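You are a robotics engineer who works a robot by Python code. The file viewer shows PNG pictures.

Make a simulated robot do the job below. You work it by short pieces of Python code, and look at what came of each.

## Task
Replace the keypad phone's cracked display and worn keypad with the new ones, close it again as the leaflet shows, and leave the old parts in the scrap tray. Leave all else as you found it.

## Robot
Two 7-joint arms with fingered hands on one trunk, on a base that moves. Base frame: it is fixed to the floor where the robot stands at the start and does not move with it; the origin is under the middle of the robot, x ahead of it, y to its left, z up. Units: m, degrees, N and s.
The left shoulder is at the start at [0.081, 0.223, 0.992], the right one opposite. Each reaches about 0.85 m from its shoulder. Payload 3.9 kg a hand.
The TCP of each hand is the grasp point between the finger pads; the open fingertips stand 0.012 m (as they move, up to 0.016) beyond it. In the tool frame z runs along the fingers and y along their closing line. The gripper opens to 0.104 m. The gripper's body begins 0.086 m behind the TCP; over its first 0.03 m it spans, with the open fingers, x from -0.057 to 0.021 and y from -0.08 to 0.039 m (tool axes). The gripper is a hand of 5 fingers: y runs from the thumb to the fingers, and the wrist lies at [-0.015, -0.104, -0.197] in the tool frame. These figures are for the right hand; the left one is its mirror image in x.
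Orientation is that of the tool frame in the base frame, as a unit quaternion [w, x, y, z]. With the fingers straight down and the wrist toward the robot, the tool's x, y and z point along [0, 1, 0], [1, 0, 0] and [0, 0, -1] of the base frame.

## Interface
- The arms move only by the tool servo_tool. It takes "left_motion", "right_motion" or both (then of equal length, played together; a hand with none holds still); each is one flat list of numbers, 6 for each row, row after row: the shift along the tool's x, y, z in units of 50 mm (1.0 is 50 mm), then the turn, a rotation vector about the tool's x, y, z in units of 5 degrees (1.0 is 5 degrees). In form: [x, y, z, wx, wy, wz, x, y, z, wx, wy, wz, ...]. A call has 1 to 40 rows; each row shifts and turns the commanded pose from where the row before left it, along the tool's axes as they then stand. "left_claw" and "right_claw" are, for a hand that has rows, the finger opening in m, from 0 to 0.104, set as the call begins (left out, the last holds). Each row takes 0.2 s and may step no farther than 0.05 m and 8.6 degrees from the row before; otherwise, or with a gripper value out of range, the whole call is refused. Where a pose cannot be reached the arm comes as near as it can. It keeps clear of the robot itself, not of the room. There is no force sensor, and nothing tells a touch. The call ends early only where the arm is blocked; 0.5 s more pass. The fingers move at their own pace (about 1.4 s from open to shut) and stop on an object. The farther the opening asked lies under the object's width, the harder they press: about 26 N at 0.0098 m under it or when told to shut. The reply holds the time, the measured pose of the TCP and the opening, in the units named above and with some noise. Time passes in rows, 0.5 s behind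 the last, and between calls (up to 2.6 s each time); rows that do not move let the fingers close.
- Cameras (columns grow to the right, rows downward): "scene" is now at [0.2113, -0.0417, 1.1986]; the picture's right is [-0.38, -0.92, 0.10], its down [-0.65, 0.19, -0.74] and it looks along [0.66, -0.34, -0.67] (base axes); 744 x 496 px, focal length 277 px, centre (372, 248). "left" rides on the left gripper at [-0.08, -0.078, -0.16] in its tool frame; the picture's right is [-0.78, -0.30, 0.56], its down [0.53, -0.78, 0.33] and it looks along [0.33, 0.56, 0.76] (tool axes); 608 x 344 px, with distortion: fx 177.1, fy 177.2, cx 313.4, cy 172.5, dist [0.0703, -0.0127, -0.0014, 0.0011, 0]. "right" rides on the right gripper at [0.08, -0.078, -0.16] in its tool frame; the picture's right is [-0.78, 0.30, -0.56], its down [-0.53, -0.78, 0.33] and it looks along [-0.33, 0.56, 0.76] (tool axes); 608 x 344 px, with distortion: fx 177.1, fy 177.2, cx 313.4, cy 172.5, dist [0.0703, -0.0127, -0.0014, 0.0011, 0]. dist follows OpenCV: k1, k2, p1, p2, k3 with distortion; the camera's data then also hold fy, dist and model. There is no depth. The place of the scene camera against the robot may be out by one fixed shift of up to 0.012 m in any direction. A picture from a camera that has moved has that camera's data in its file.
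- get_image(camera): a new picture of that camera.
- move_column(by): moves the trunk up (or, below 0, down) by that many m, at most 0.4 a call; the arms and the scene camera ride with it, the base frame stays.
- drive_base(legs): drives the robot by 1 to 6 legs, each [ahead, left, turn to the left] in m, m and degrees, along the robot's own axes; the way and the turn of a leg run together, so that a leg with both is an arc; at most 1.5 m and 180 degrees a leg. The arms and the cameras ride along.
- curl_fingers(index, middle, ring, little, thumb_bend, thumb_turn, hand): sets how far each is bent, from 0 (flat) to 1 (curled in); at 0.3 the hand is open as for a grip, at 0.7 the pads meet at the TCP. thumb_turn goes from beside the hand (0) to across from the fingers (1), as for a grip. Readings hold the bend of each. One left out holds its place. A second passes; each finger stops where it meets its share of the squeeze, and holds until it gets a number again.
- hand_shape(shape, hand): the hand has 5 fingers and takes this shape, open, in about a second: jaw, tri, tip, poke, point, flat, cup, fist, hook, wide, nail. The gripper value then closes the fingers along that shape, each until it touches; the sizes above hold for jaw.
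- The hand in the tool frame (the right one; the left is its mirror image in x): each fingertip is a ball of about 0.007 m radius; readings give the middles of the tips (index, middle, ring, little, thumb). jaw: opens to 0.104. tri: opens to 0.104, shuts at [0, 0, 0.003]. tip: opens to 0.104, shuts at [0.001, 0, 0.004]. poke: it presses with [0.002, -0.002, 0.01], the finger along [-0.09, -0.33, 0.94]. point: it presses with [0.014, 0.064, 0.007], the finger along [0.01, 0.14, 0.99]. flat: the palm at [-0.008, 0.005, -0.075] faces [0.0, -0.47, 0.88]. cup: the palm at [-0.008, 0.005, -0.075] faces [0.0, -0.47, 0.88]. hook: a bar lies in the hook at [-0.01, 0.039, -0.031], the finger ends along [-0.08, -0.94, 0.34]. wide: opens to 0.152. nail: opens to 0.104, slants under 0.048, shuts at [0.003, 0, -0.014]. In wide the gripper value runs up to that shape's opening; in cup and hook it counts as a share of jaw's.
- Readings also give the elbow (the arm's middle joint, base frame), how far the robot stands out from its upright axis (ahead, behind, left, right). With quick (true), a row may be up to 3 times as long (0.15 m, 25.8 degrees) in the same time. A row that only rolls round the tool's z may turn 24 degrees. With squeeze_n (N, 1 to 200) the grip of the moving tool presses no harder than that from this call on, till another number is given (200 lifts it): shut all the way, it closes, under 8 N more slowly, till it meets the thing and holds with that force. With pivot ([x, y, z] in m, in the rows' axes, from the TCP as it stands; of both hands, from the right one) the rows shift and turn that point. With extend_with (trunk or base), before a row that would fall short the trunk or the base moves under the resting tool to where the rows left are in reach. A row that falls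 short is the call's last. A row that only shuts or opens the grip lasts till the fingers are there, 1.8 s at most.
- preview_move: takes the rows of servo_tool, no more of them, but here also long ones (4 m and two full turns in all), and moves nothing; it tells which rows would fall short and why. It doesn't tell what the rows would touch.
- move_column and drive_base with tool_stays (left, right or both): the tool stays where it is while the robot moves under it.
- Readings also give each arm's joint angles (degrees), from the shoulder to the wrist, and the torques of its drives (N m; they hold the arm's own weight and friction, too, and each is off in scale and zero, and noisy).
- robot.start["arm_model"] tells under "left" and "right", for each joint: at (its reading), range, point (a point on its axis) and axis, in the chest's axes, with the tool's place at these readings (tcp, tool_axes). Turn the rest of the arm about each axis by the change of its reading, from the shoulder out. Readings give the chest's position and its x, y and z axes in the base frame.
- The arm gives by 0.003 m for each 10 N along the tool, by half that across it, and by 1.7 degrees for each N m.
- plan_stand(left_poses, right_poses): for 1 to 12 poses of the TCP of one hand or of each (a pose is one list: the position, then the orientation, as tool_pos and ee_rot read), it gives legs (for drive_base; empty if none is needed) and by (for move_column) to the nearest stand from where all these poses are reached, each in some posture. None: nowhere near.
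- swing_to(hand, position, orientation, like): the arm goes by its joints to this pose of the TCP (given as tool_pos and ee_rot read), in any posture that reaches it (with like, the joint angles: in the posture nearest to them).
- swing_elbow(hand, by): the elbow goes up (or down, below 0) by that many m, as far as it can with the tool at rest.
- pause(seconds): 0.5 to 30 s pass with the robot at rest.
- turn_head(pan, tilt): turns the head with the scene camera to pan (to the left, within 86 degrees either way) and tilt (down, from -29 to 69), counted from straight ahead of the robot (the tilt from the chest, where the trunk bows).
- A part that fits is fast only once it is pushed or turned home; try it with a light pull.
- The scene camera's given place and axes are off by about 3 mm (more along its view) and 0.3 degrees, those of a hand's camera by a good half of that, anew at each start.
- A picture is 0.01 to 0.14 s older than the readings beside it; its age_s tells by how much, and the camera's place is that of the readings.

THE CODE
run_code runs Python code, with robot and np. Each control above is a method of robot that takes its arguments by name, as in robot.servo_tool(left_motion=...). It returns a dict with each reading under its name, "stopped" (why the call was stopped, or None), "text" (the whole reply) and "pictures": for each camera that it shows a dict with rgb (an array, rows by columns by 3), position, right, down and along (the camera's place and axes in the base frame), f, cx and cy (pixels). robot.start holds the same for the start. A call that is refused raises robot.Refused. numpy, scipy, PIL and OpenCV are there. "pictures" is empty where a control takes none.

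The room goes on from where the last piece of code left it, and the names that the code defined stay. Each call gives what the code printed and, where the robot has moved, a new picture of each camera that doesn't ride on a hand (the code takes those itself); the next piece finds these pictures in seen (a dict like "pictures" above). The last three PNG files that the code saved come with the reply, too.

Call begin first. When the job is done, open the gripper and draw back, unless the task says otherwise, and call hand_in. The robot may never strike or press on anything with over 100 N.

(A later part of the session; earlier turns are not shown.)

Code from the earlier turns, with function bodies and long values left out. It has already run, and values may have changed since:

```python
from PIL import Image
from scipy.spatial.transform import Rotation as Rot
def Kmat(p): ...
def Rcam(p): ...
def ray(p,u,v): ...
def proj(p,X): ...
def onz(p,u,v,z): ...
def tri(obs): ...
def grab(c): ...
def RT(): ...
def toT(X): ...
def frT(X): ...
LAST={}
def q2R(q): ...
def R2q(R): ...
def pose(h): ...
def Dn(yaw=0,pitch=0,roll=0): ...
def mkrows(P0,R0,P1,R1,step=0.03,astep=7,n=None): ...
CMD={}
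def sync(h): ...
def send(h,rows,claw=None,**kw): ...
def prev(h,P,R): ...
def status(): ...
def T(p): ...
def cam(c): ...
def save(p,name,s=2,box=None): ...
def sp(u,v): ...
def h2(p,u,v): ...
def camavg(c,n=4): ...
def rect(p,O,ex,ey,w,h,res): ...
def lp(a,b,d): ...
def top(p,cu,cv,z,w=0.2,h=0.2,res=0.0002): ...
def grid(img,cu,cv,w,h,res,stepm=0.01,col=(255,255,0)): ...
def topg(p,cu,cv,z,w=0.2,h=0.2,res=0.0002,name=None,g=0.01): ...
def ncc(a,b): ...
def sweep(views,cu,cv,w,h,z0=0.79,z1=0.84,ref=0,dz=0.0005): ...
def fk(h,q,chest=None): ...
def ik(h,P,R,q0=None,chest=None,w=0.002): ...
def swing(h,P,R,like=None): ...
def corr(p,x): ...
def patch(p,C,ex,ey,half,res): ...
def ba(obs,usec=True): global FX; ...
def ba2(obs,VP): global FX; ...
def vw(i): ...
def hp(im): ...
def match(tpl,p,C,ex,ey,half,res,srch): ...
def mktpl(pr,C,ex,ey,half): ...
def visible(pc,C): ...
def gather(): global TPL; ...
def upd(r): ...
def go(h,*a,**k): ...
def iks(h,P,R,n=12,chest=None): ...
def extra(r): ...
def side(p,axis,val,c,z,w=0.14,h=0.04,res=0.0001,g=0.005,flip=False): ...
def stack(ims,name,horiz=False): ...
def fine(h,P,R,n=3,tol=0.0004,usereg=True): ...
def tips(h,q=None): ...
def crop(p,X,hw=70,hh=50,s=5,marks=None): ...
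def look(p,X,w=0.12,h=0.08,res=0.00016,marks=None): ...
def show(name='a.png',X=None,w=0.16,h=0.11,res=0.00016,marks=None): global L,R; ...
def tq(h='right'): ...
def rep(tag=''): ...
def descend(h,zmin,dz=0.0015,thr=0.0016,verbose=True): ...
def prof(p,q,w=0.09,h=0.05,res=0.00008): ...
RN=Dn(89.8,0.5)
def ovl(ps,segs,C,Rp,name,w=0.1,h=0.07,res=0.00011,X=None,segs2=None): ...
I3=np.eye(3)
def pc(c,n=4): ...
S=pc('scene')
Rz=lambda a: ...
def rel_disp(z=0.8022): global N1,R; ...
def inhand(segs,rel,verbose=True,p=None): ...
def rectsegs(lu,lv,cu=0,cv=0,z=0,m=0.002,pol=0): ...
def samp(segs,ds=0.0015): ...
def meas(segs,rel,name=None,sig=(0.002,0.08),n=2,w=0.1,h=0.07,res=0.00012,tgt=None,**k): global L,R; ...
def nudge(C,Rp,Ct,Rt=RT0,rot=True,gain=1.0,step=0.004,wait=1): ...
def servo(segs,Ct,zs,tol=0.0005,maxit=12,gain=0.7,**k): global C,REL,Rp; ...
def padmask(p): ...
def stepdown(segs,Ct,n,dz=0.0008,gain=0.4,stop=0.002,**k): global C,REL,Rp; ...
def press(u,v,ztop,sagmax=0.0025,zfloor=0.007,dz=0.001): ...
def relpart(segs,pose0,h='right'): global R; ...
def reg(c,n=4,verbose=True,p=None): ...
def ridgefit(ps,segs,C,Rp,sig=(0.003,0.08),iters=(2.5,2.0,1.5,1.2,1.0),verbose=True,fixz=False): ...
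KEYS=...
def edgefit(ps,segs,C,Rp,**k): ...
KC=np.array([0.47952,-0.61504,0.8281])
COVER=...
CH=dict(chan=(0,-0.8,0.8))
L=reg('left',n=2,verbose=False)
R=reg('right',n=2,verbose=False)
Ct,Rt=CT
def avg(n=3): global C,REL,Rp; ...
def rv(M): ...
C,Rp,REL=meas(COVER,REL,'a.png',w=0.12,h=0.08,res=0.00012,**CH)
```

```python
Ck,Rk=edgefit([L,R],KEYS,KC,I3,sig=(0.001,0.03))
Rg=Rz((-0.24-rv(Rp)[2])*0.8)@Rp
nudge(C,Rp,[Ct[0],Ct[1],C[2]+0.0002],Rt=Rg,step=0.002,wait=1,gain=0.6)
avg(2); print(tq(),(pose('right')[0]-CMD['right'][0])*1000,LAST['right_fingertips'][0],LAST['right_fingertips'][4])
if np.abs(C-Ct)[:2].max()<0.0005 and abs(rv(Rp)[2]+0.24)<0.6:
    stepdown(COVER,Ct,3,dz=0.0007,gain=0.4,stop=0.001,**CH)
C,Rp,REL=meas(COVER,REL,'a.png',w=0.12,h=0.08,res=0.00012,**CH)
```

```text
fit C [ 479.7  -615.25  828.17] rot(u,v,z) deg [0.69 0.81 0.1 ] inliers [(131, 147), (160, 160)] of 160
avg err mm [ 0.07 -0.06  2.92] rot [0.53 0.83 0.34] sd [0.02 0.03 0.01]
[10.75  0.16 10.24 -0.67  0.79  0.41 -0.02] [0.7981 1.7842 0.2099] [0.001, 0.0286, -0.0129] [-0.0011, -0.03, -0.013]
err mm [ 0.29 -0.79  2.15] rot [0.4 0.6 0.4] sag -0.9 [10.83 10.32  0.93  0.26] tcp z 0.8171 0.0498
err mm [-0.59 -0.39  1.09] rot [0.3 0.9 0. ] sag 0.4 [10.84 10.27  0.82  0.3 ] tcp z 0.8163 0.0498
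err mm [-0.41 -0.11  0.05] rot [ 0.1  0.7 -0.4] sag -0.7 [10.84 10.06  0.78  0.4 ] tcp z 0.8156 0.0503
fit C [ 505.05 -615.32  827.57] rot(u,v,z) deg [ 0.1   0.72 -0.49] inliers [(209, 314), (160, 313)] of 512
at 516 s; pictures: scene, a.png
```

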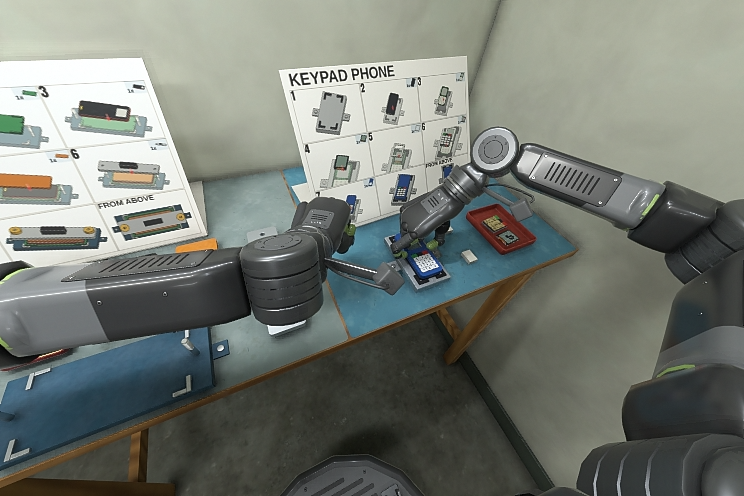

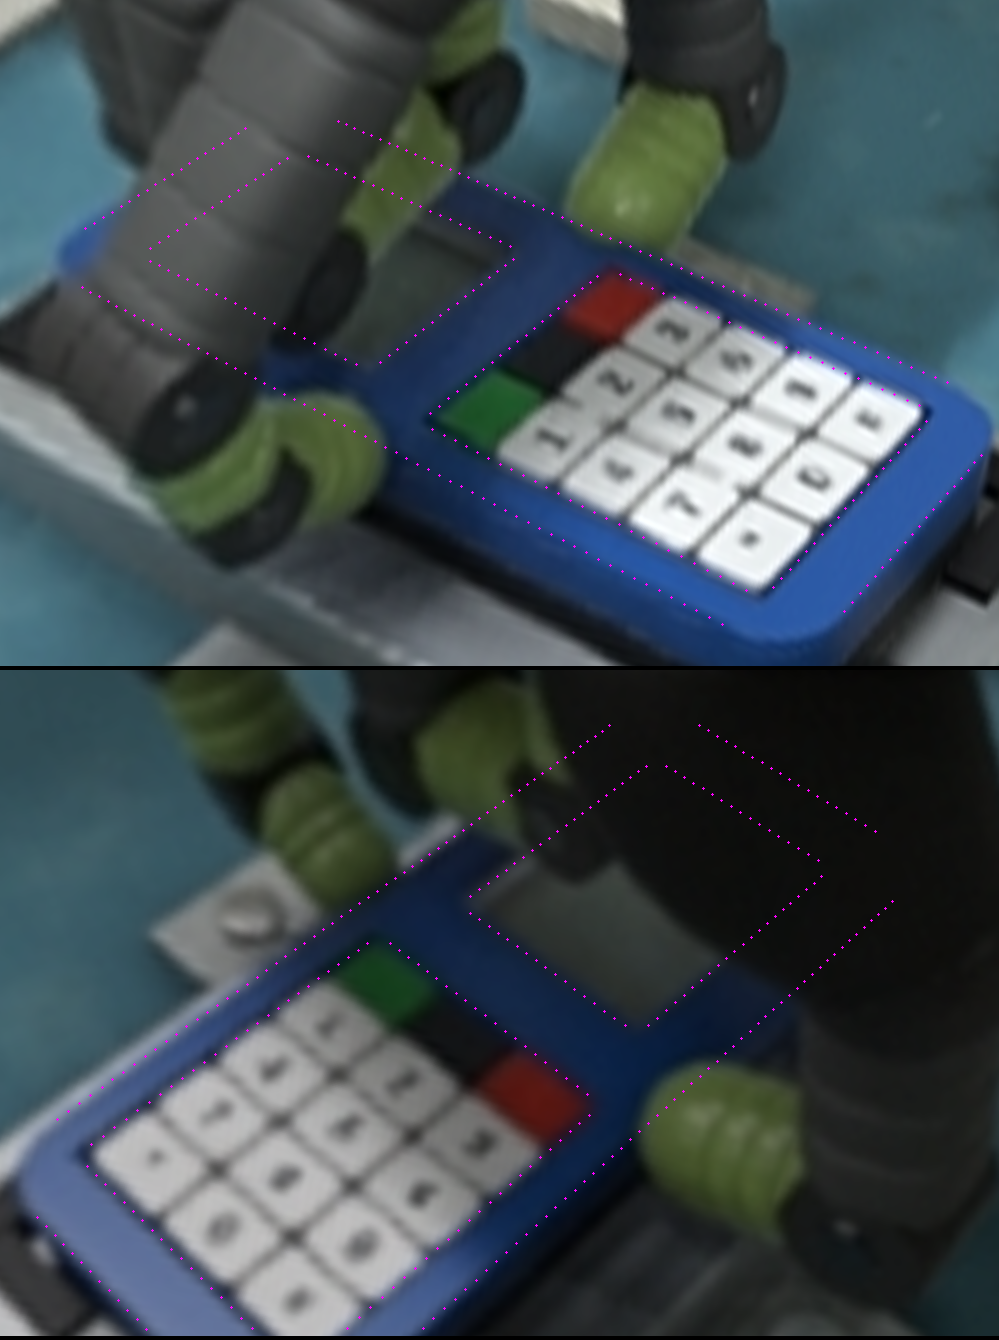

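```python
stepdown(COVER,Ct,3,dz=0.0007,gain=0.3,stop=0.0012,**CH)
go('right',d=[0,0,0.0008],claw=0.0555,wait=4,verbose=False)
print(pose('right')[0],tq(),LAST['right_finger_gap'],LAST['right_fingertips'][0],LAST['right_fingertips'][4])
go('right',d=[0,0,0.006],step=0.002,wait=1,verbose=False)
print(pose('right')[0],tq(),LAST['right_finger_gap'])
L=reg('left',n=2,verbose=False);R=reg('right',n=2,verbose=False)
C,Rp=edgefit([L,R],COVER,Ct,Rt,sig=(0.002,0.08),**CH)
ovl([L,R],COVER,C,Rp,'a.png',0.14,0.09,0.00014)
```

```text
err mm [-0.35 -0.29 -0.23] rot [-0.4  0.6 -0.6] sag -0.5 [10.62 10.34  0.84  0.3 ] tcp z 0.8148 0.0507
err mm [-0.52  0.03 -0.37] rot [-0.2  0.6 -0.6] sag -0.2 [10.33  9.66  0.72  0.12] tcp z 0.8138 0.0504
err mm [-0.52  0.04 -0.25] rot [-0.2  0.4 -0.6] sag 0.5 [10.49  9.75  0.53  0.23] tcp z 0.8138 0.0504
[ 0.5099 -0.615   0.8151] [11.43 -1.02 10.32 -0.03  0.87  0.38 -0.02] 0.0556 [0.0, 0.0349, -0.0085] [0.0005, -0.0351, -0.0097]
[ 0.51   -0.6146  0.8213] [11.58 -0.17 10.26 -0.31  0.9   0.29 -0.03] 0.0552
fit C [ 504.98 -615.18  827.31] rot(u,v,z) deg [-0.31  0.57 -0.8 ] inliers [(219, 332), (197, 322)] of 512
at 520 s; pictures: scene, a.png
```

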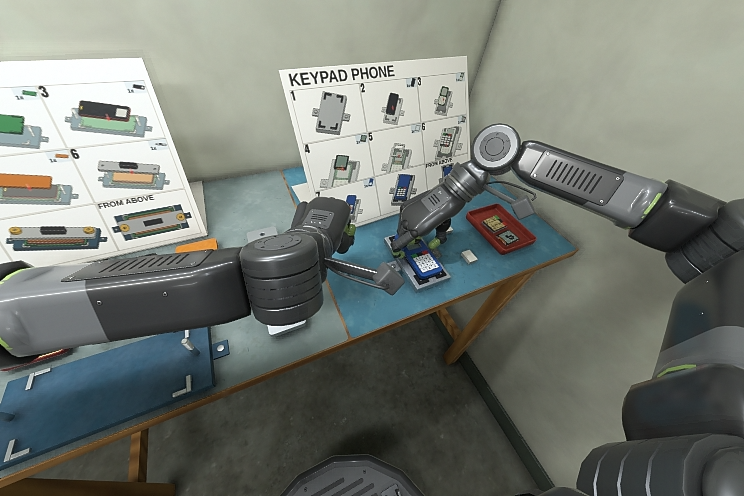

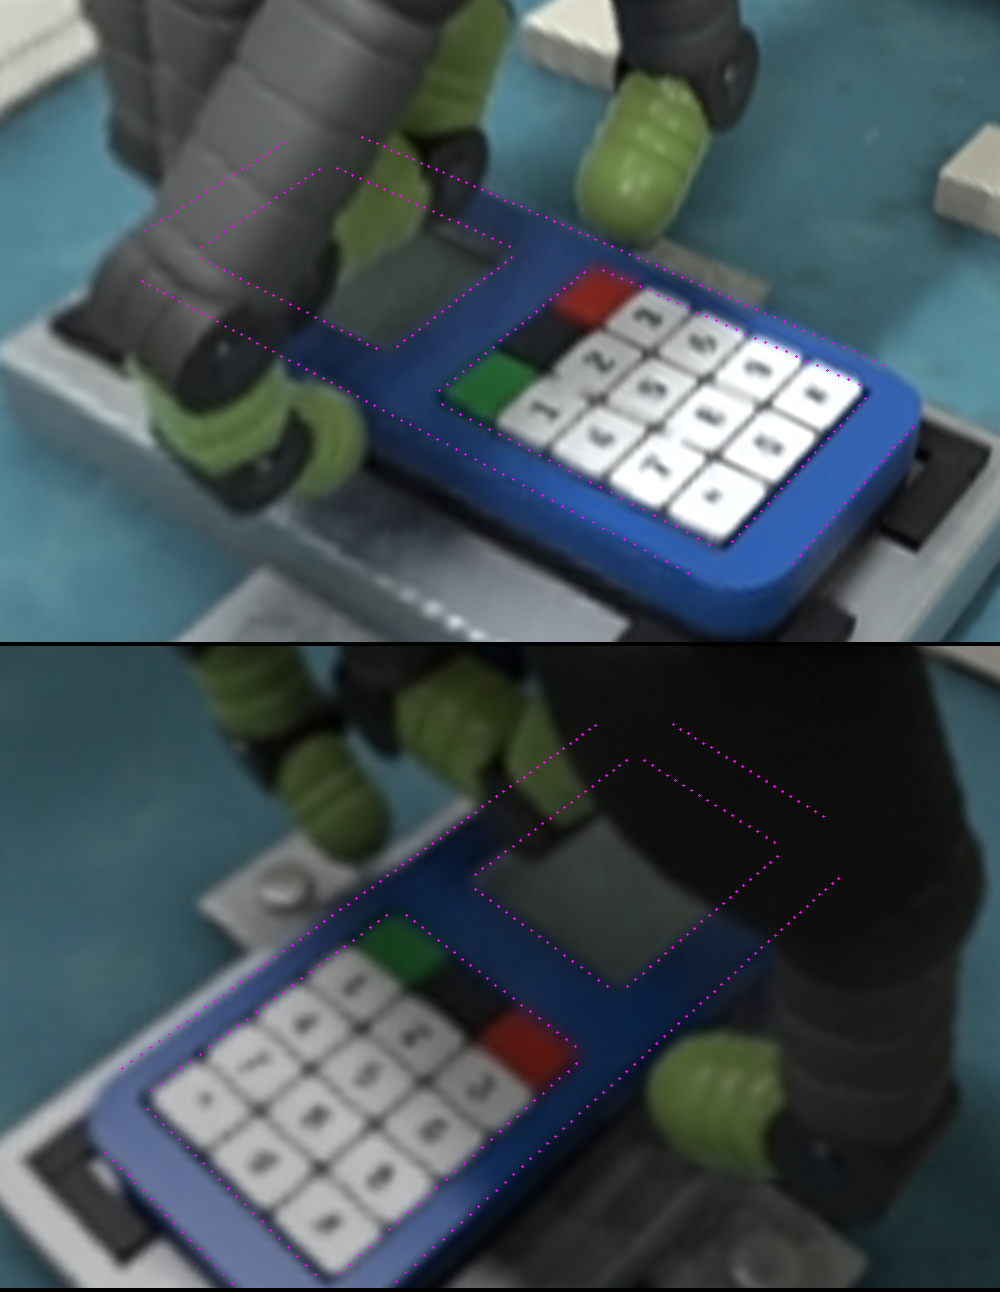

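```python
go('right',d=[0,0,0.045],step=0.008,wait=1,verbose=False)
upd(robot.hand_shape(shape='poke',hand='right'))
go('right',[0.511,-0.613,0.872],RN,step=0.01,wait=2,verbose=False)
L=reg('left',n=3,verbose=False);R=reg('right',n=3,verbose=False)
C,Rp=edgefit([L,R],COVER,Ct,Rt,sig=(0.002,0.08),**CH)
ovl([L,R],COVER,C,Rp,'a.png',0.14,0.09,0.00014)
print(np.array([np.r_[s[0],s[1]] for s in COVER]).round(4))
print(LAST['right_fingertips'])
```

```text
fit C [ 504.9  -615.27  827.32] rot(u,v,z) deg [-0.17  0.29 -0.6 ] inliers [(354, 512), (230, 393)] of 512
[[-0.047   0.024   0.      0.047   0.024   0.    ]
 [-0.047  -0.024   0.      0.047  -0.024   0.    ]
 [ 0.056  -0.015   0.      0.056   0.015   0.    ]
 [-0.056  -0.015   0.     -0.056   0.015   0.    ]
 [-0.0464  0.0184  0.     -0.0046  0.0184  0.    ]
 [-0.0464 -0.0184  0.     -0.0046 -0.0184  0.    ]
 [-0.0026 -0.0164  0.     -0.0026  0.0164  0.    ]
 [-0.0484 -0.0164  0.     -0.0484  0.0164  0.    ]
 [ 0.0099  0.0149  0.      0.0442  0.0149  0.    ]
 [ 0.0099 -0.0149  0.      0.0442 -0.0149  0.    ]
 [ 0.0462 -0.0129  0.      0.0462  0.0129  0.    ]
 [ 0.0079 -0.0129  0.      0.0079  0.0129  0.    ]]
[[0.0016, -0.0003, 0.003], [-0.0087, -0.0042, -0.0466], [-0.025, -0.0067, -0.0554], [-0.0384, -0.0082, -0.0612], [0.0052, -0.0032, -0.0405]]
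at 524 s; pictures: scene, a.png
```

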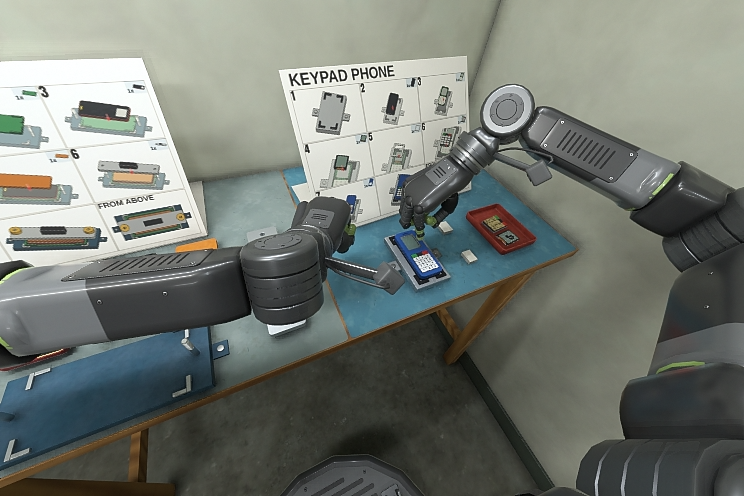

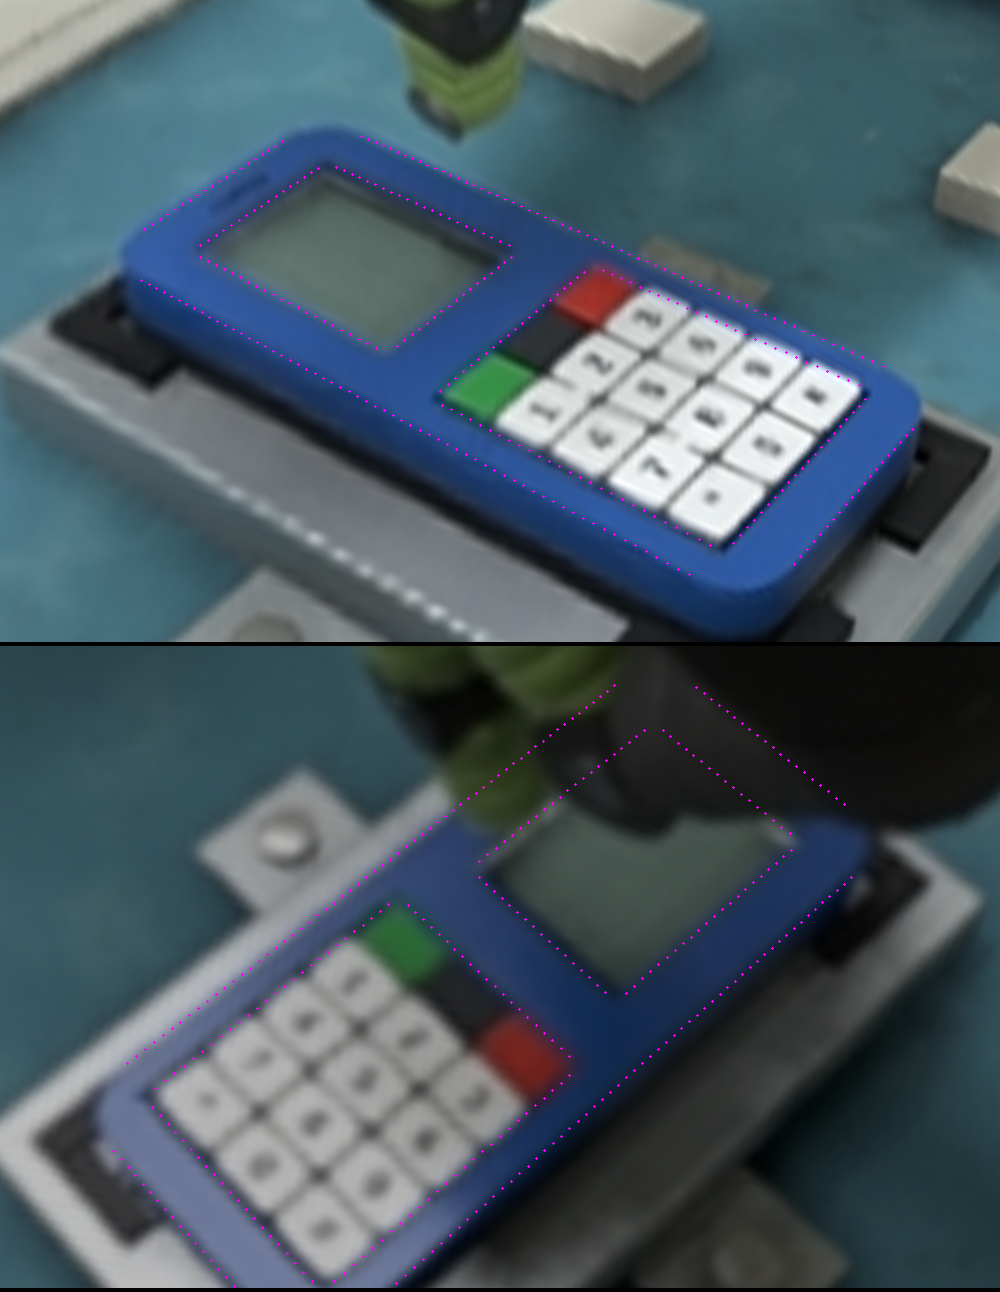

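```python
press(0.508,-0.6152,0.8275,sagmax=0.0035,zfloor=0.009)
L=reg('left',n=3,verbose=False);R=reg('right',n=3,verbose=False)
C,Rp=edgefit([L,R],COVER,Ct,Rt,sig=(0.002,0.08),**CH)
ovl([L,R],COVER,C,Rp,'a.png',0.14,0.09,0.00014)
```

```text
z 0.8425 sag -2.5 [-0.6 -0.2 -0.3 -0.2  0.2] [0.0019, 0.0012, 0.0029]
  z 0.8422 sag -1.8 [-0.7  0.1 -0.1 -0.1  0.1] [0.0019, 0.0012, 0.0029]
  z 0.8430 sag -0.0 [-0.6 -0.8 -0.  -0.2  0.2] [0.0019, 0.0012, 0.0029]
  z 0.8409 sag -1.1 [-0.5  0.1 -0.2 -0.2  0.2] [0.0019, 0.0012, 0.0029]
  z 0.8395 sag -1.5 [-0.7  0.  -0.2 -0.2  0.2] [0.0019, 0.0012, 0.0029]
  z 0.8390 sag -1.0 [-1.6 -0.6 -0.7 -0.6  0.2] [0.0021, -0.0001, 0.0023]
  z 0.8392 sag 0.2 [-3.1  0.4 -2.7 -0.8 -0.4] [0.0021, -0.0001, 0.0023]
  z 0.8392 sag 1.2 [-2.8  0.1 -2.8 -0.7 -0.5] [0.0021, -0.0001, 0.0023]
  z 0.8391 sag 2.1 [-3.2 -0.4 -3.3 -1.3 -0.2] [0.0021, -0.0001, 0.0023]
  z 0.8385 sag 2.5 [-4.2 -0.6 -4.1 -1.5 -0.3] [0.0029, -0.001, 0.0029]
  z 0.8384 sag 3.4 [-5.3  0.2 -5.4 -1.6 -0.6] [0.0016, -0.0008, 0.003]
  z 0.8397 sag 5.7 [-5.6 -0.3 -7.1 -2.4 -0.4] [0.0026, -0.001, 0.0024]
fit C [ 504.98 -615.3   827.51] rot(u,v,z) deg [-0.12  0.19 -0.62] inliers [(334, 469), (213, 345)] of 512
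at 535 s; pictures: scene, a.png
```

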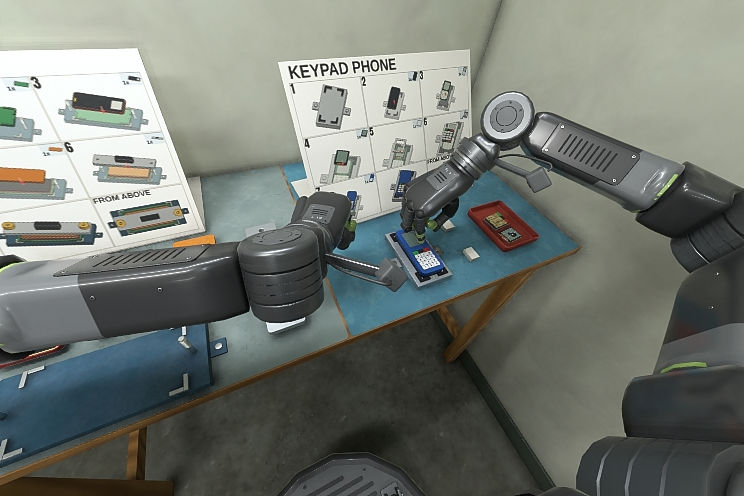

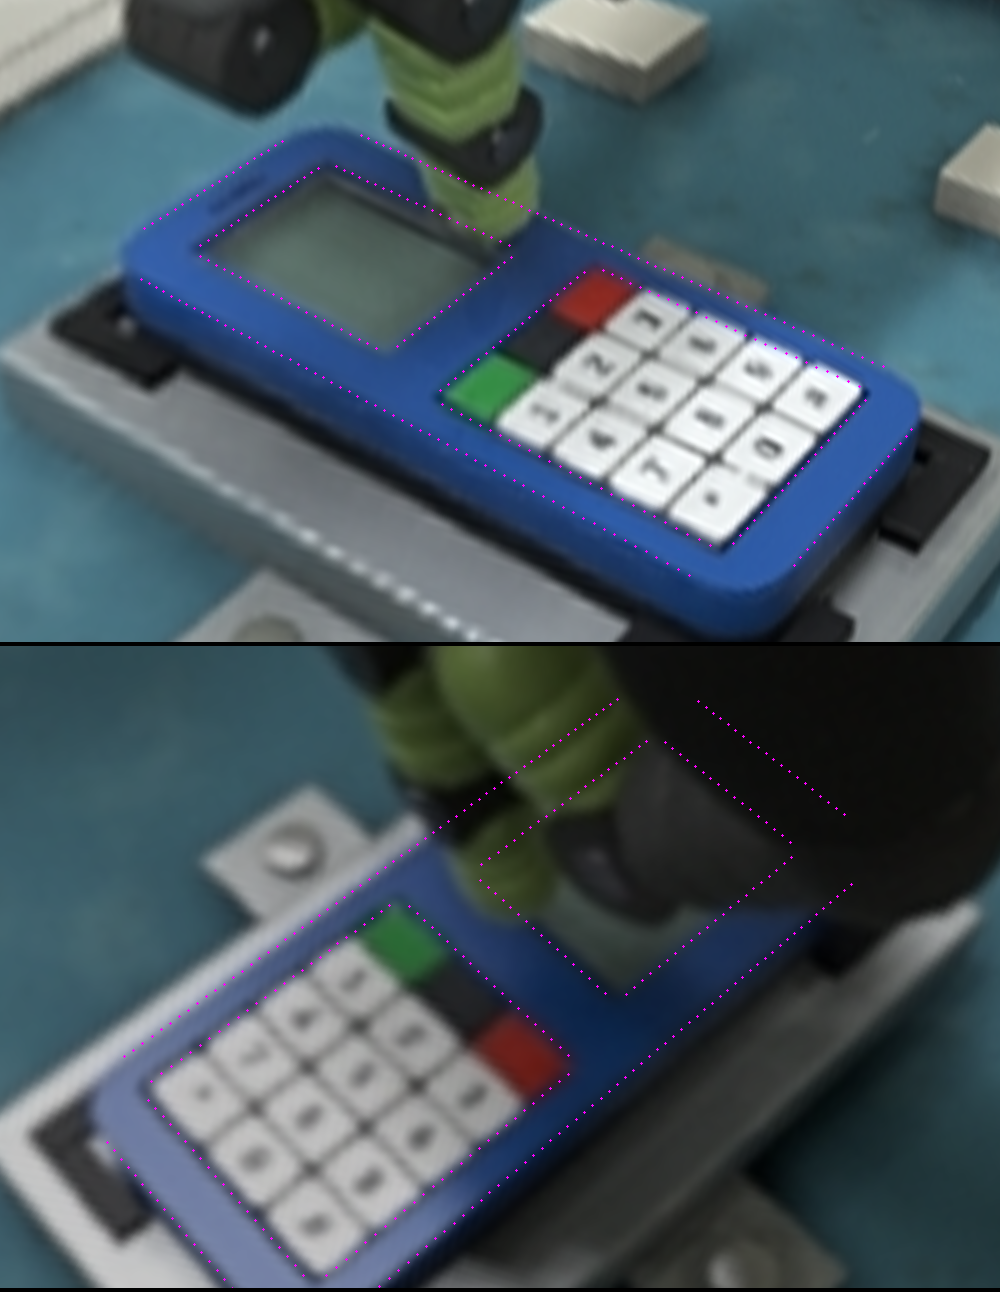

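```python
go('right',[0.5055,-0.6135,0.868],RN,step=0.01,wait=1,verbose=False)
upd(robot.hand_shape(shape='tri',hand='right'))
go('right',claw=0.064,wait=5,verbose=False)
print(LAST['right_finger_gap'],LAST['right_fingertips'])
Pg=np.array([0.505,-0.6147,0.845])
go('right',Pg,Dn(89.5,0.8),step=0.008,wait=1,verbose=False)
fine('right',Pg,Dn(89.5,0.8),n=2,tol=0.0006)
off=Pg-CMD['right'][0]; print('off',off)
go('right',d=[0,0,-0.012],step=0.004,wait=1,verbose=False)
descend('right',0.8283-off[2]-0.0002,dz=0.0015,thr=0.0016)
L=reg('left',n=2,verbose=False);R=reg('right',n=2,verbose=False)
C,Rp=edgefit([L,R],COVER,Ct,Rt,sig=(0.002,0.08),**CH)
ovl([L,R],COVER,C,Rp,'a.png',0.14,0.09,0.00014); print(R['tcp'][0])
```

```text
0.0646 [[0.0089, 0.0387, 0.0047], [-0.0093, 0.0386, 0.0047], [-0.025, -0.0067, -0.0554], [-0.0362, -0.0076, -0.0625], [-0.0002, -0.0396, 0.0032]]
right true [ 0.5049 -0.616   0.8454] err mm [-0.1 -1.3  0.4] [-0.22 -0.05 -0.02]
off [-0.0006  0.0023 -0.0025]
cmd 0.8340 read 0.8323 [10.64 -0.7  10.19  0.02  0.83  0.41 -0.03] 0.0646
cmd 0.8325 read 0.8314 [10.77 -0.92 10.2  -0.3   0.77  0.39  0.02] 0.0646
cmd 0.8310 read 0.8299 [10.86 -0.43 10.24 -0.42  0.84  0.41 -0.02] 0.0646
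fit C [ 505.04 -615.19  827.38] rot(u,v,z) deg [-0.33  0.41 -0.44] inliers [(239, 344), (241, 358)] of 512
[ 0.5055 -0.6161  0.829 ]
at 544 s; pictures: scene, a.png
```

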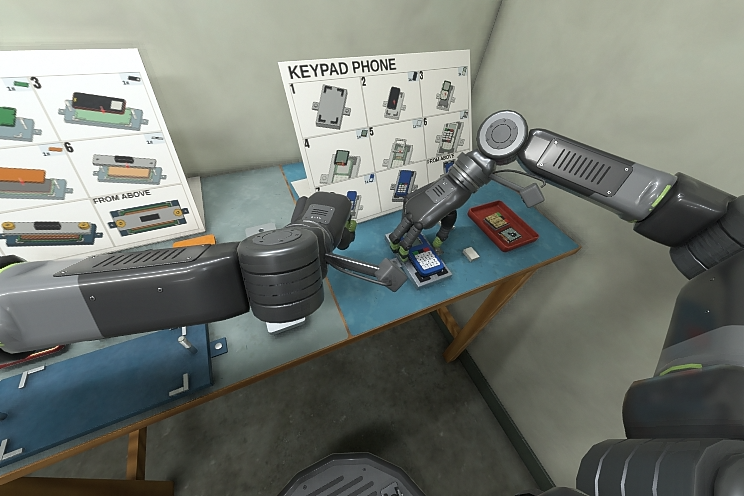

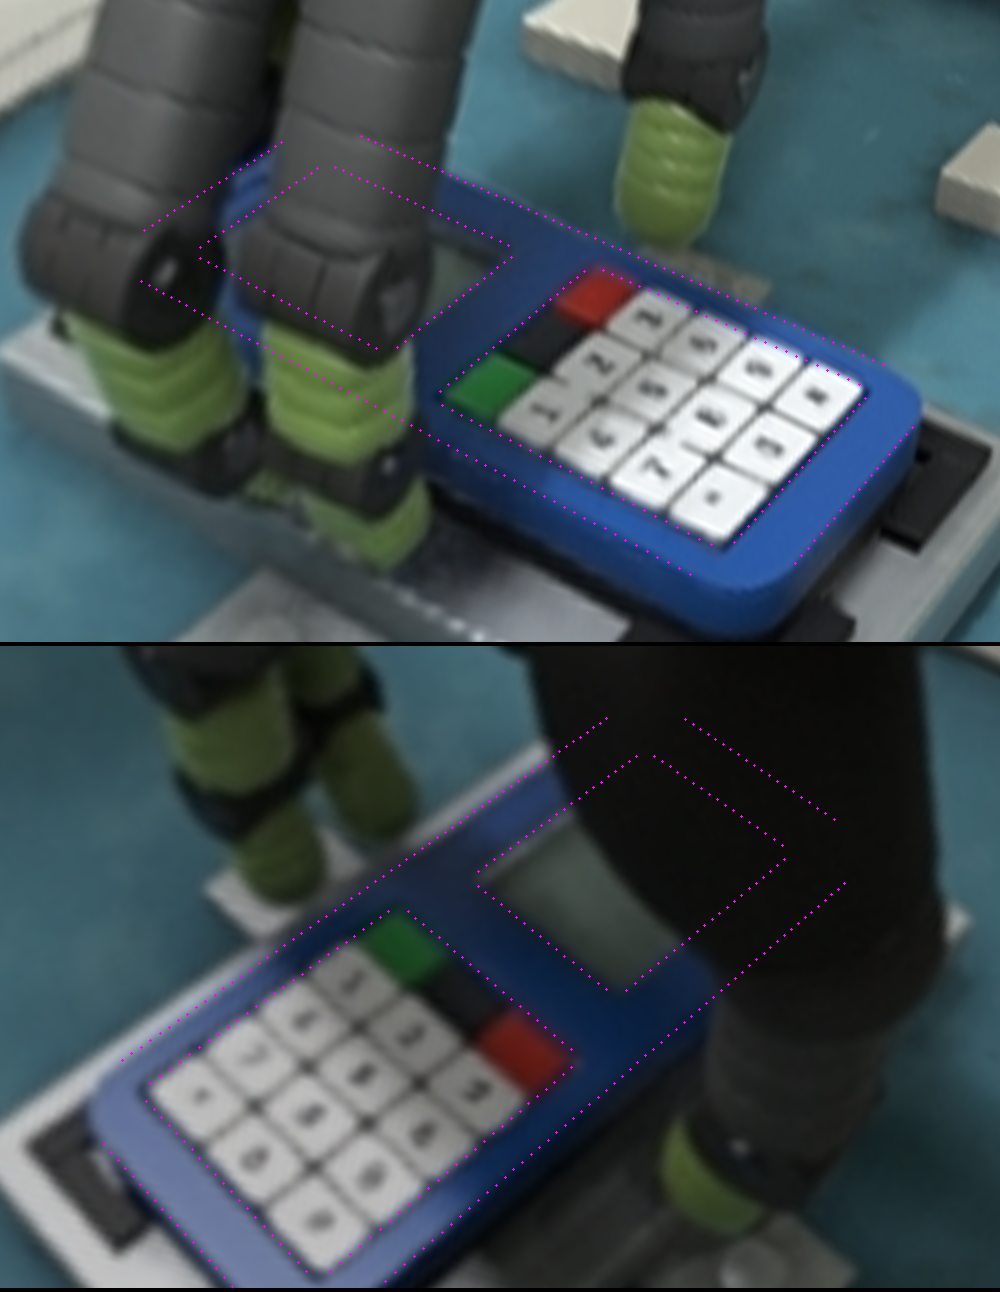

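```python
go('right',d=[0,0.0012,-0.0005],wait=1,verbose=False)
go('right',claw=0.0,squeeze_n=3,wait=10,verbose=False)
def tqm(n=3):
    a=[]
    for i in range(n):
        go('right',wait=1,verbose=False); a.append(tq())
    return np.mean(a,0)
t0=tqm(); z0=pose('right')[0][2]; c0=CMD['right'][0][2]
print('gap',LAST['right_finger_gap'],t0.round(2),z0,c0)
for i in range(7):
    go('right',d=[0,0,0.0005],verbose=False)
    t=tqm(2)-t0
    L=reg('left',n=2,verbose=False);R=reg('right',n=2,verbose=False)
    C,Rp=edgefit([L,R],COVER,Ct,Rt,sig=(0.002,0.08),verbose=False,**CH)
    print('cmd +%.1f'%((CMD['right'][0][2]-c0)*1000),'tcp %.4f'%R['tcp'][0][2],'dtq',t[[0,2,4]].round(2),'cover z %.4f'%C[2],rv(Rp),LAST['right_finger_gap'])
    if t[2]>1.0 or C[2]>0.8287: break
ovl([L,R],COVER,C,Rp,'a.png',0.14,0.09,0.00014)
```

```text
gap 0.0452 [11.63 -0.2  10.39 -1.08  0.4   0.12 -0.03] 0.8285 0.8305455410684375
cmd +0.5 tcp 0.8289 dtq [0.26 0.31 0.03] cover z 0.8275 [-0.21  0.44 -0.42] 0.0452
cmd +1.0 tcp 0.8293 dtq [0.56 0.66 0.25] cover z 0.8274 [-0.27  0.3  -0.33] 0.0441
cmd +1.5 tcp 0.8293 dtq [0.35 0.53 0.25] cover z 0.8274 [-0.24  0.38 -0.44] 0.0441
cmd +2.0 tcp 0.8298 dtq [0.56 0.67 0.6 ] cover z 0.8275 [-0.17  0.38 -0.41] 0.0441
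cmd +2.5 tcp 0.8298 dtq [0.39 0.73 0.61] cover z 0.8274 [-0.18  0.47 -0.4 ] 0.0441
cmd +3.0 tcp 0.8313 dtq [1.29 1.5  0.76] cover z 0.8274 [-0.22  0.47 -0.43] 0.0436
at 557 s; pictures: scene, a.png
```

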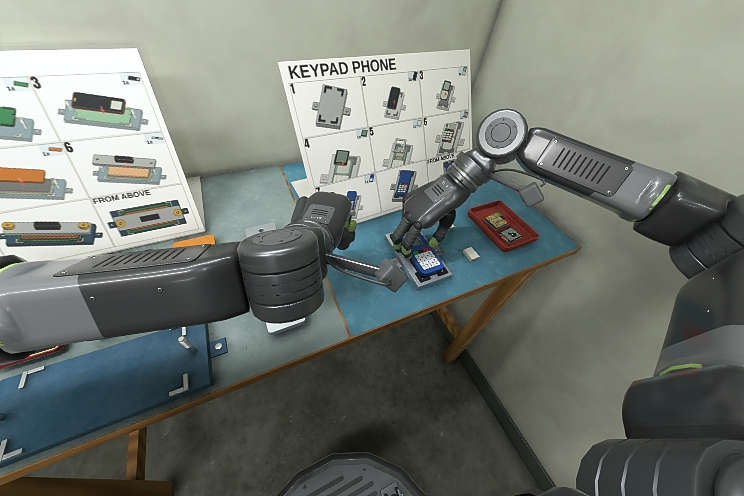

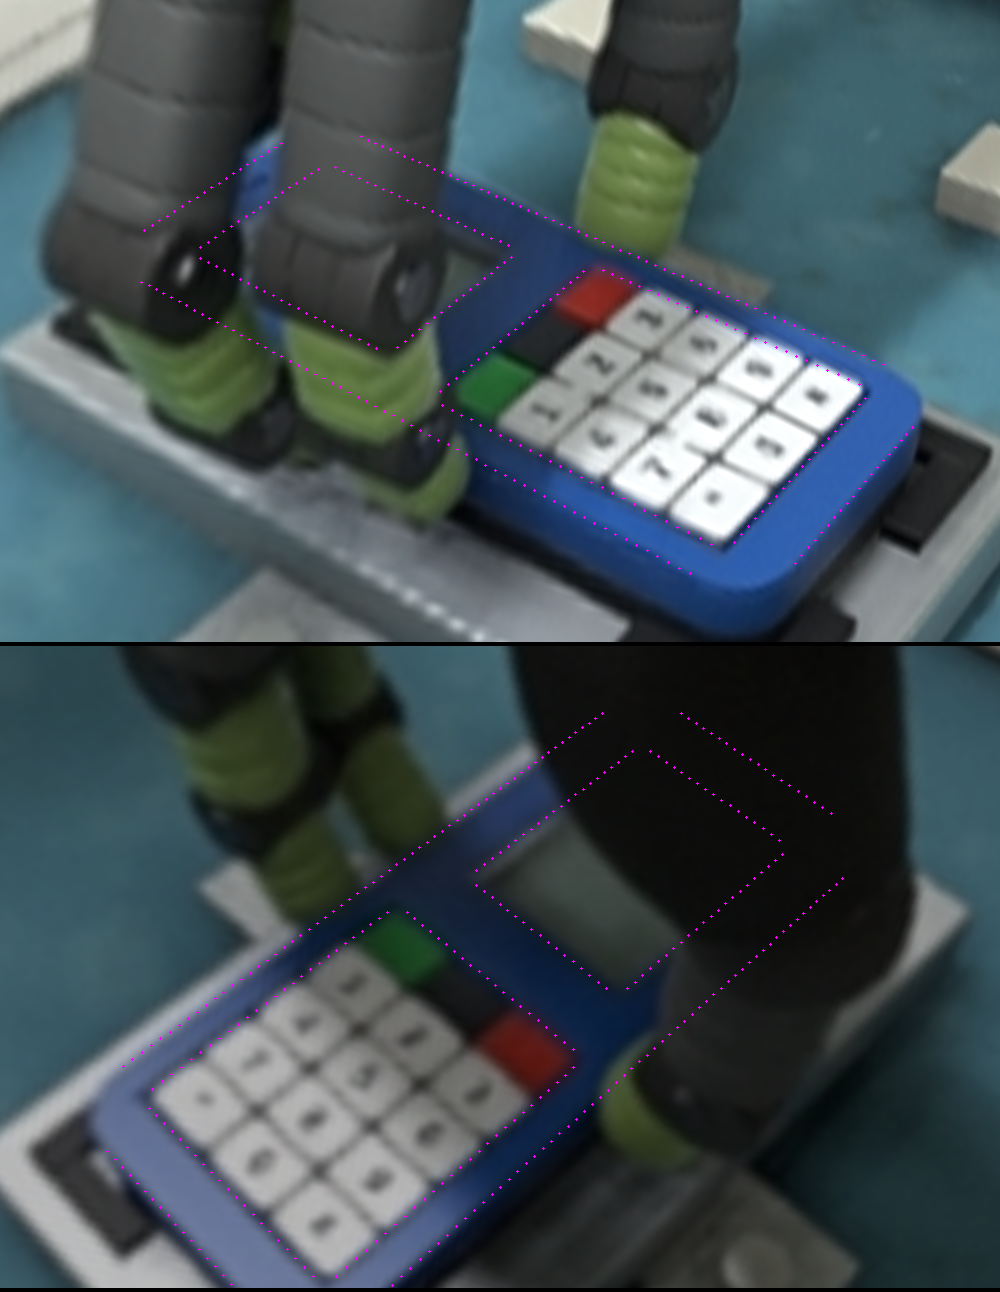

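```python
go('right',d=[0,0,-0.002],step=0.001,wait=1,verbose=False)
go('right',claw=0.066,wait=6,verbose=False)
print(LAST['right_finger_gap'],tq())
assert LAST['right_finger_gap']>0.058
go('right',d=[0,0,0.06],step=0.008,wait=2,verbose=False)
L=reg('left',n=3,verbose=False);R=reg('right',n=3,verbose=False)
C,Rp=edgefit([L,R],COVER,Ct,Rt,sig=(0.002,0.08),**CH)
Ck,Rk=edgefit([L,R],KEYS,KC,I3,sig=(0.001,0.03))
stack([look(L,Ct,0.15,0.1,0.00015),look(R,Ct,0.15,0.1,0.00015)],'a.png')
status()
```

```text
0.0672 [11.23 -0.81 10.17 -0.38  0.89  0.36 -0.02]
fit C [ 505.05 -615.11  827.61] rot(u,v,z) deg [-0.06  0.17 -0.53] inliers [(369, 493), (297, 426)] of 512
fit C [ 479.68 -615.16  828.06] rot(u,v,z) deg [-0.51  0.65 -0.67] inliers [(139, 156), (159, 159)] of 160
robot x, y, heading [0.1685, -0.2686, 21.3]
stands out [0.518, 0.432, 0.306, 0.596]
trunk travel left (down, up) [-0.147, 0.244]
left_joint angles [97.7, 8.3, -88.8, 111.6, -154.0, 74.3, -101.0]
right_joint angles [112.4, 72.8, -90.5, 100.2, 128.0, -80.6, -61.9]
left [ 0.5507 -0.4699  0.8706] elbow [ 0.4532 -0.06    0.9979]
right [ 0.5035 -0.6153  0.8927] elbow [ 0.2433 -0.8403  1.04  ]
at 563 s; pictures: scene, a.png
```

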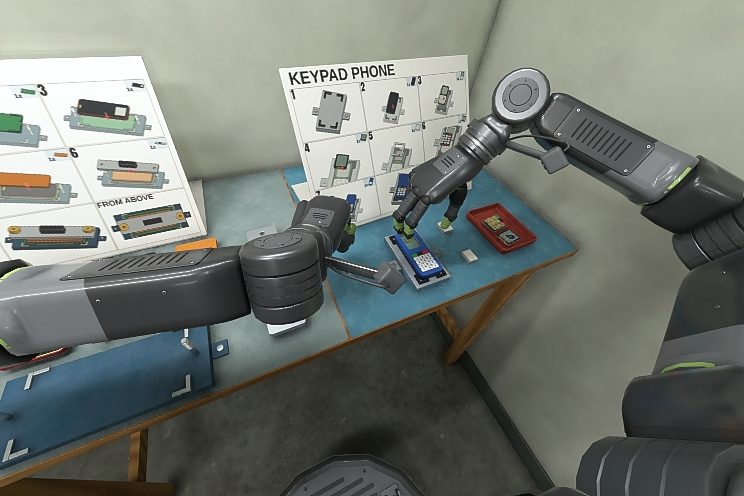

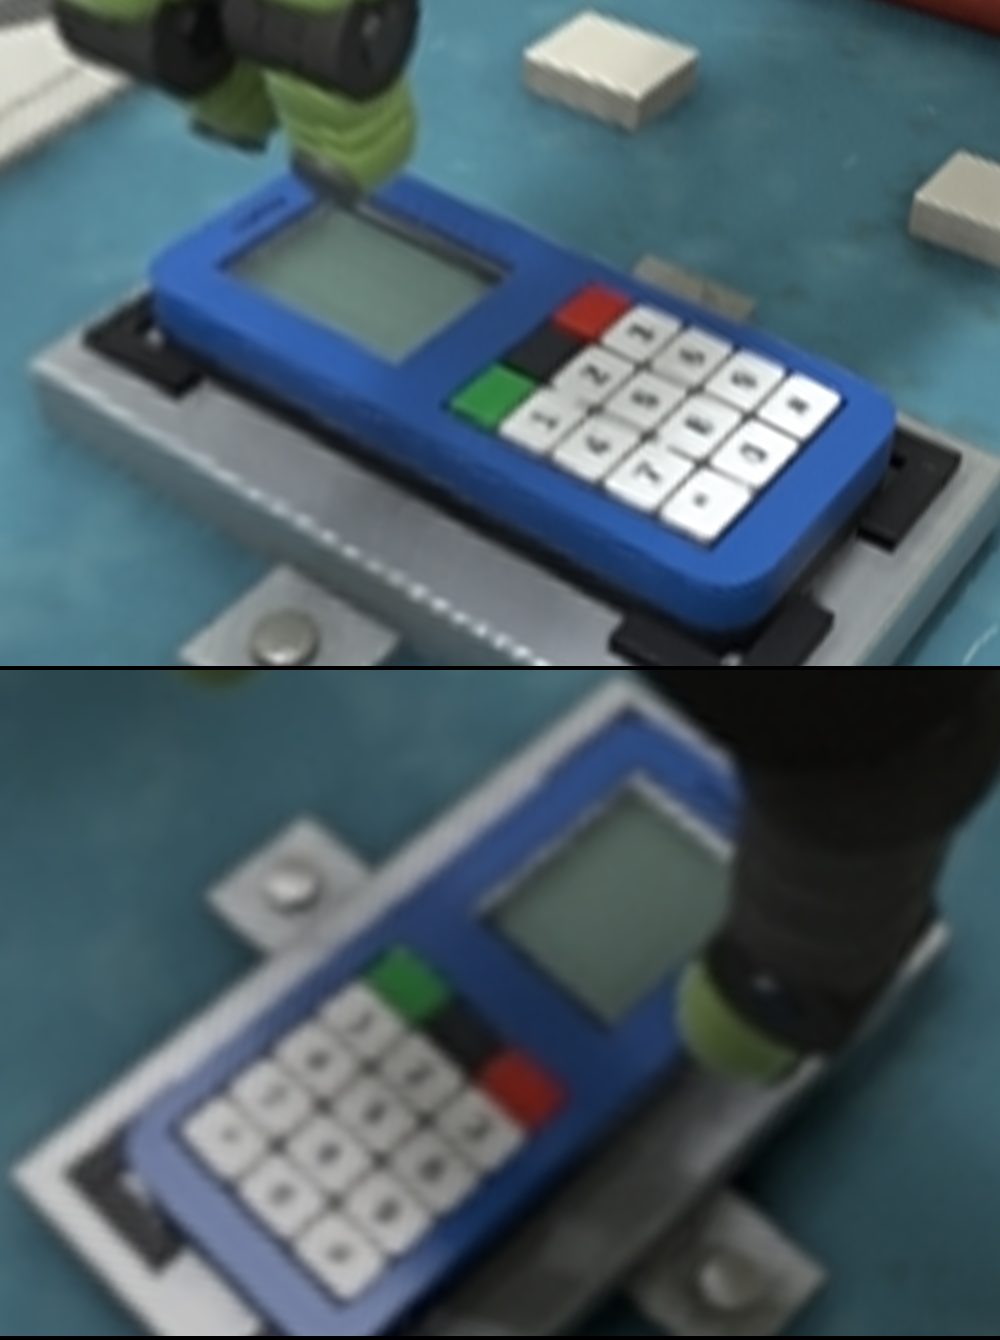

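```python
go('left',[0.52,-0.36,0.93],step=0.02,verbose=False)
go('left',[0.44,-0.22,0.97],step=0.025,wait=1,verbose=False)
go('right',[0.48,-0.59,0.93],step=0.015,claw=0.09,wait=1,verbose=False)
status()
R=reg('right',n=2,verbose=False)
go('right',[0.43,-0.52,0.95],step=0.015,wait=2,verbose=False)
status()
S=robot.get_image(camera='scene')['pictures']['scene']
from PIL import Image
im=Image.fromarray(S['rgb']); im.crop((270,40,600,340)).resize((1320,1200),Image.LANCZOS).save('b.png')
```

```text
MSG: left hand out of reach, approached as far as the arm can: row 4 (row 4: joint 4 at its end (1 is at the shoulder); short by 0.008 m and 0.0 degrees)
FELL SHORT, resync
Traceback (most recent call last):
  File "code121", line 3, in <module>
    go('left',[0.44,-0.22,0.97],step=0.025,wait=1,verbose=False)
    ~~^^^^^^^^^^^^^^^^^^^^^^^^^^^^^^^^^^^^^^^^^^^^^^^^^^^^^^^^^^
  File "code29", line 14, in go
    print('FELL SHORT, resync'); sync(h); raise RuntimeError('short')
                                          ^^^^^^^^^^^^^^^^^^^^^^^^^^^
RuntimeError: short
at 566 s; pictures: scene
```

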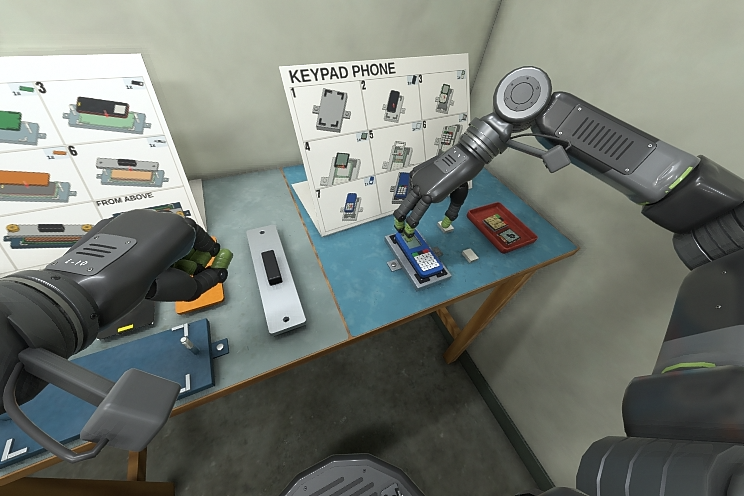

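```python
go('right',[0.49,-0.59,0.94],step=0.015,claw=0.09,wait=1,verbose=False)
status()
upd(robot.drive_base(legs=[[-0.15,0.06,0]]))
print(LAST['stopped'])
sync('left');sync('right')
upd(robot.hand_shape(shape='jaw',hand='left'))
status()
from PIL import Image
S=robot.get_image(camera='scene')['pictures']['scene']
im=Image.fromarray(S['rgb']); im.crop((250,40,580,300)).resize((1320,1040),Image.LANCZOS).save('b.png')
Rr_=robot.get_image(camera='right')['pictures']['right']; Image.fromarray(Rr_['rgb']).resize((1216,688),Image.LANCZOS).save('a.png')
```

```text
robot x, y, heading [0.1685, -0.2685, 21.3]
stands out [0.497, 0.432, 0.498, 0.594]
trunk travel left (down, up) [-0.147, 0.244]
left_joint angles [106.2, 42.3, -75.7, 144.0, -133.3, 76.9, -105.9]
right_joint angles [118.2, 71.2, -88.3, 103.1, 130.1, -83.2, -53.8]
left [ 0.4791 -0.287   0.9523] elbow [0.3841 0.117  1.0424]
right [ 0.4906 -0.5887  0.9409] elbow [ 0.2481 -0.8372  1.0558]
STOPPED: stopped in leg 1: the robot was blocked (the scanner: something stands in the base's way); the commanded pose is now the measured one
MSG: stopped in leg 1: the robot was blocked (the scanner: something stands in the base's way); the commanded pose is now the measured one
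stopped in leg 1: the robot was blocked (the scanner: something stands in the base's way); the commanded pose is now the measured one
robot x, y, heading [0.0283, -0.2668, 21.5]
stands out [0.496, 0.432, 0.498, 0.594]
trunk travel left (down, up) [-0.148, 0.243]
left_joint angles [106.1, 42.3, -75.8, 143.9, -133.4, 76.8, -105.9]
right_joint angles [118.1, 71.2, -88.3, 103.2, 130.1, -83.1, -53.8]
left [ 0.3488 -0.2346  0.9528] elbow [0.2521 0.1682 1.0434]
right [ 0.3586 -0.5375  0.94  ] elbow [ 0.1159 -0.7868  1.0531]
at 575 s; pictures: scene, b.png, a.png
```

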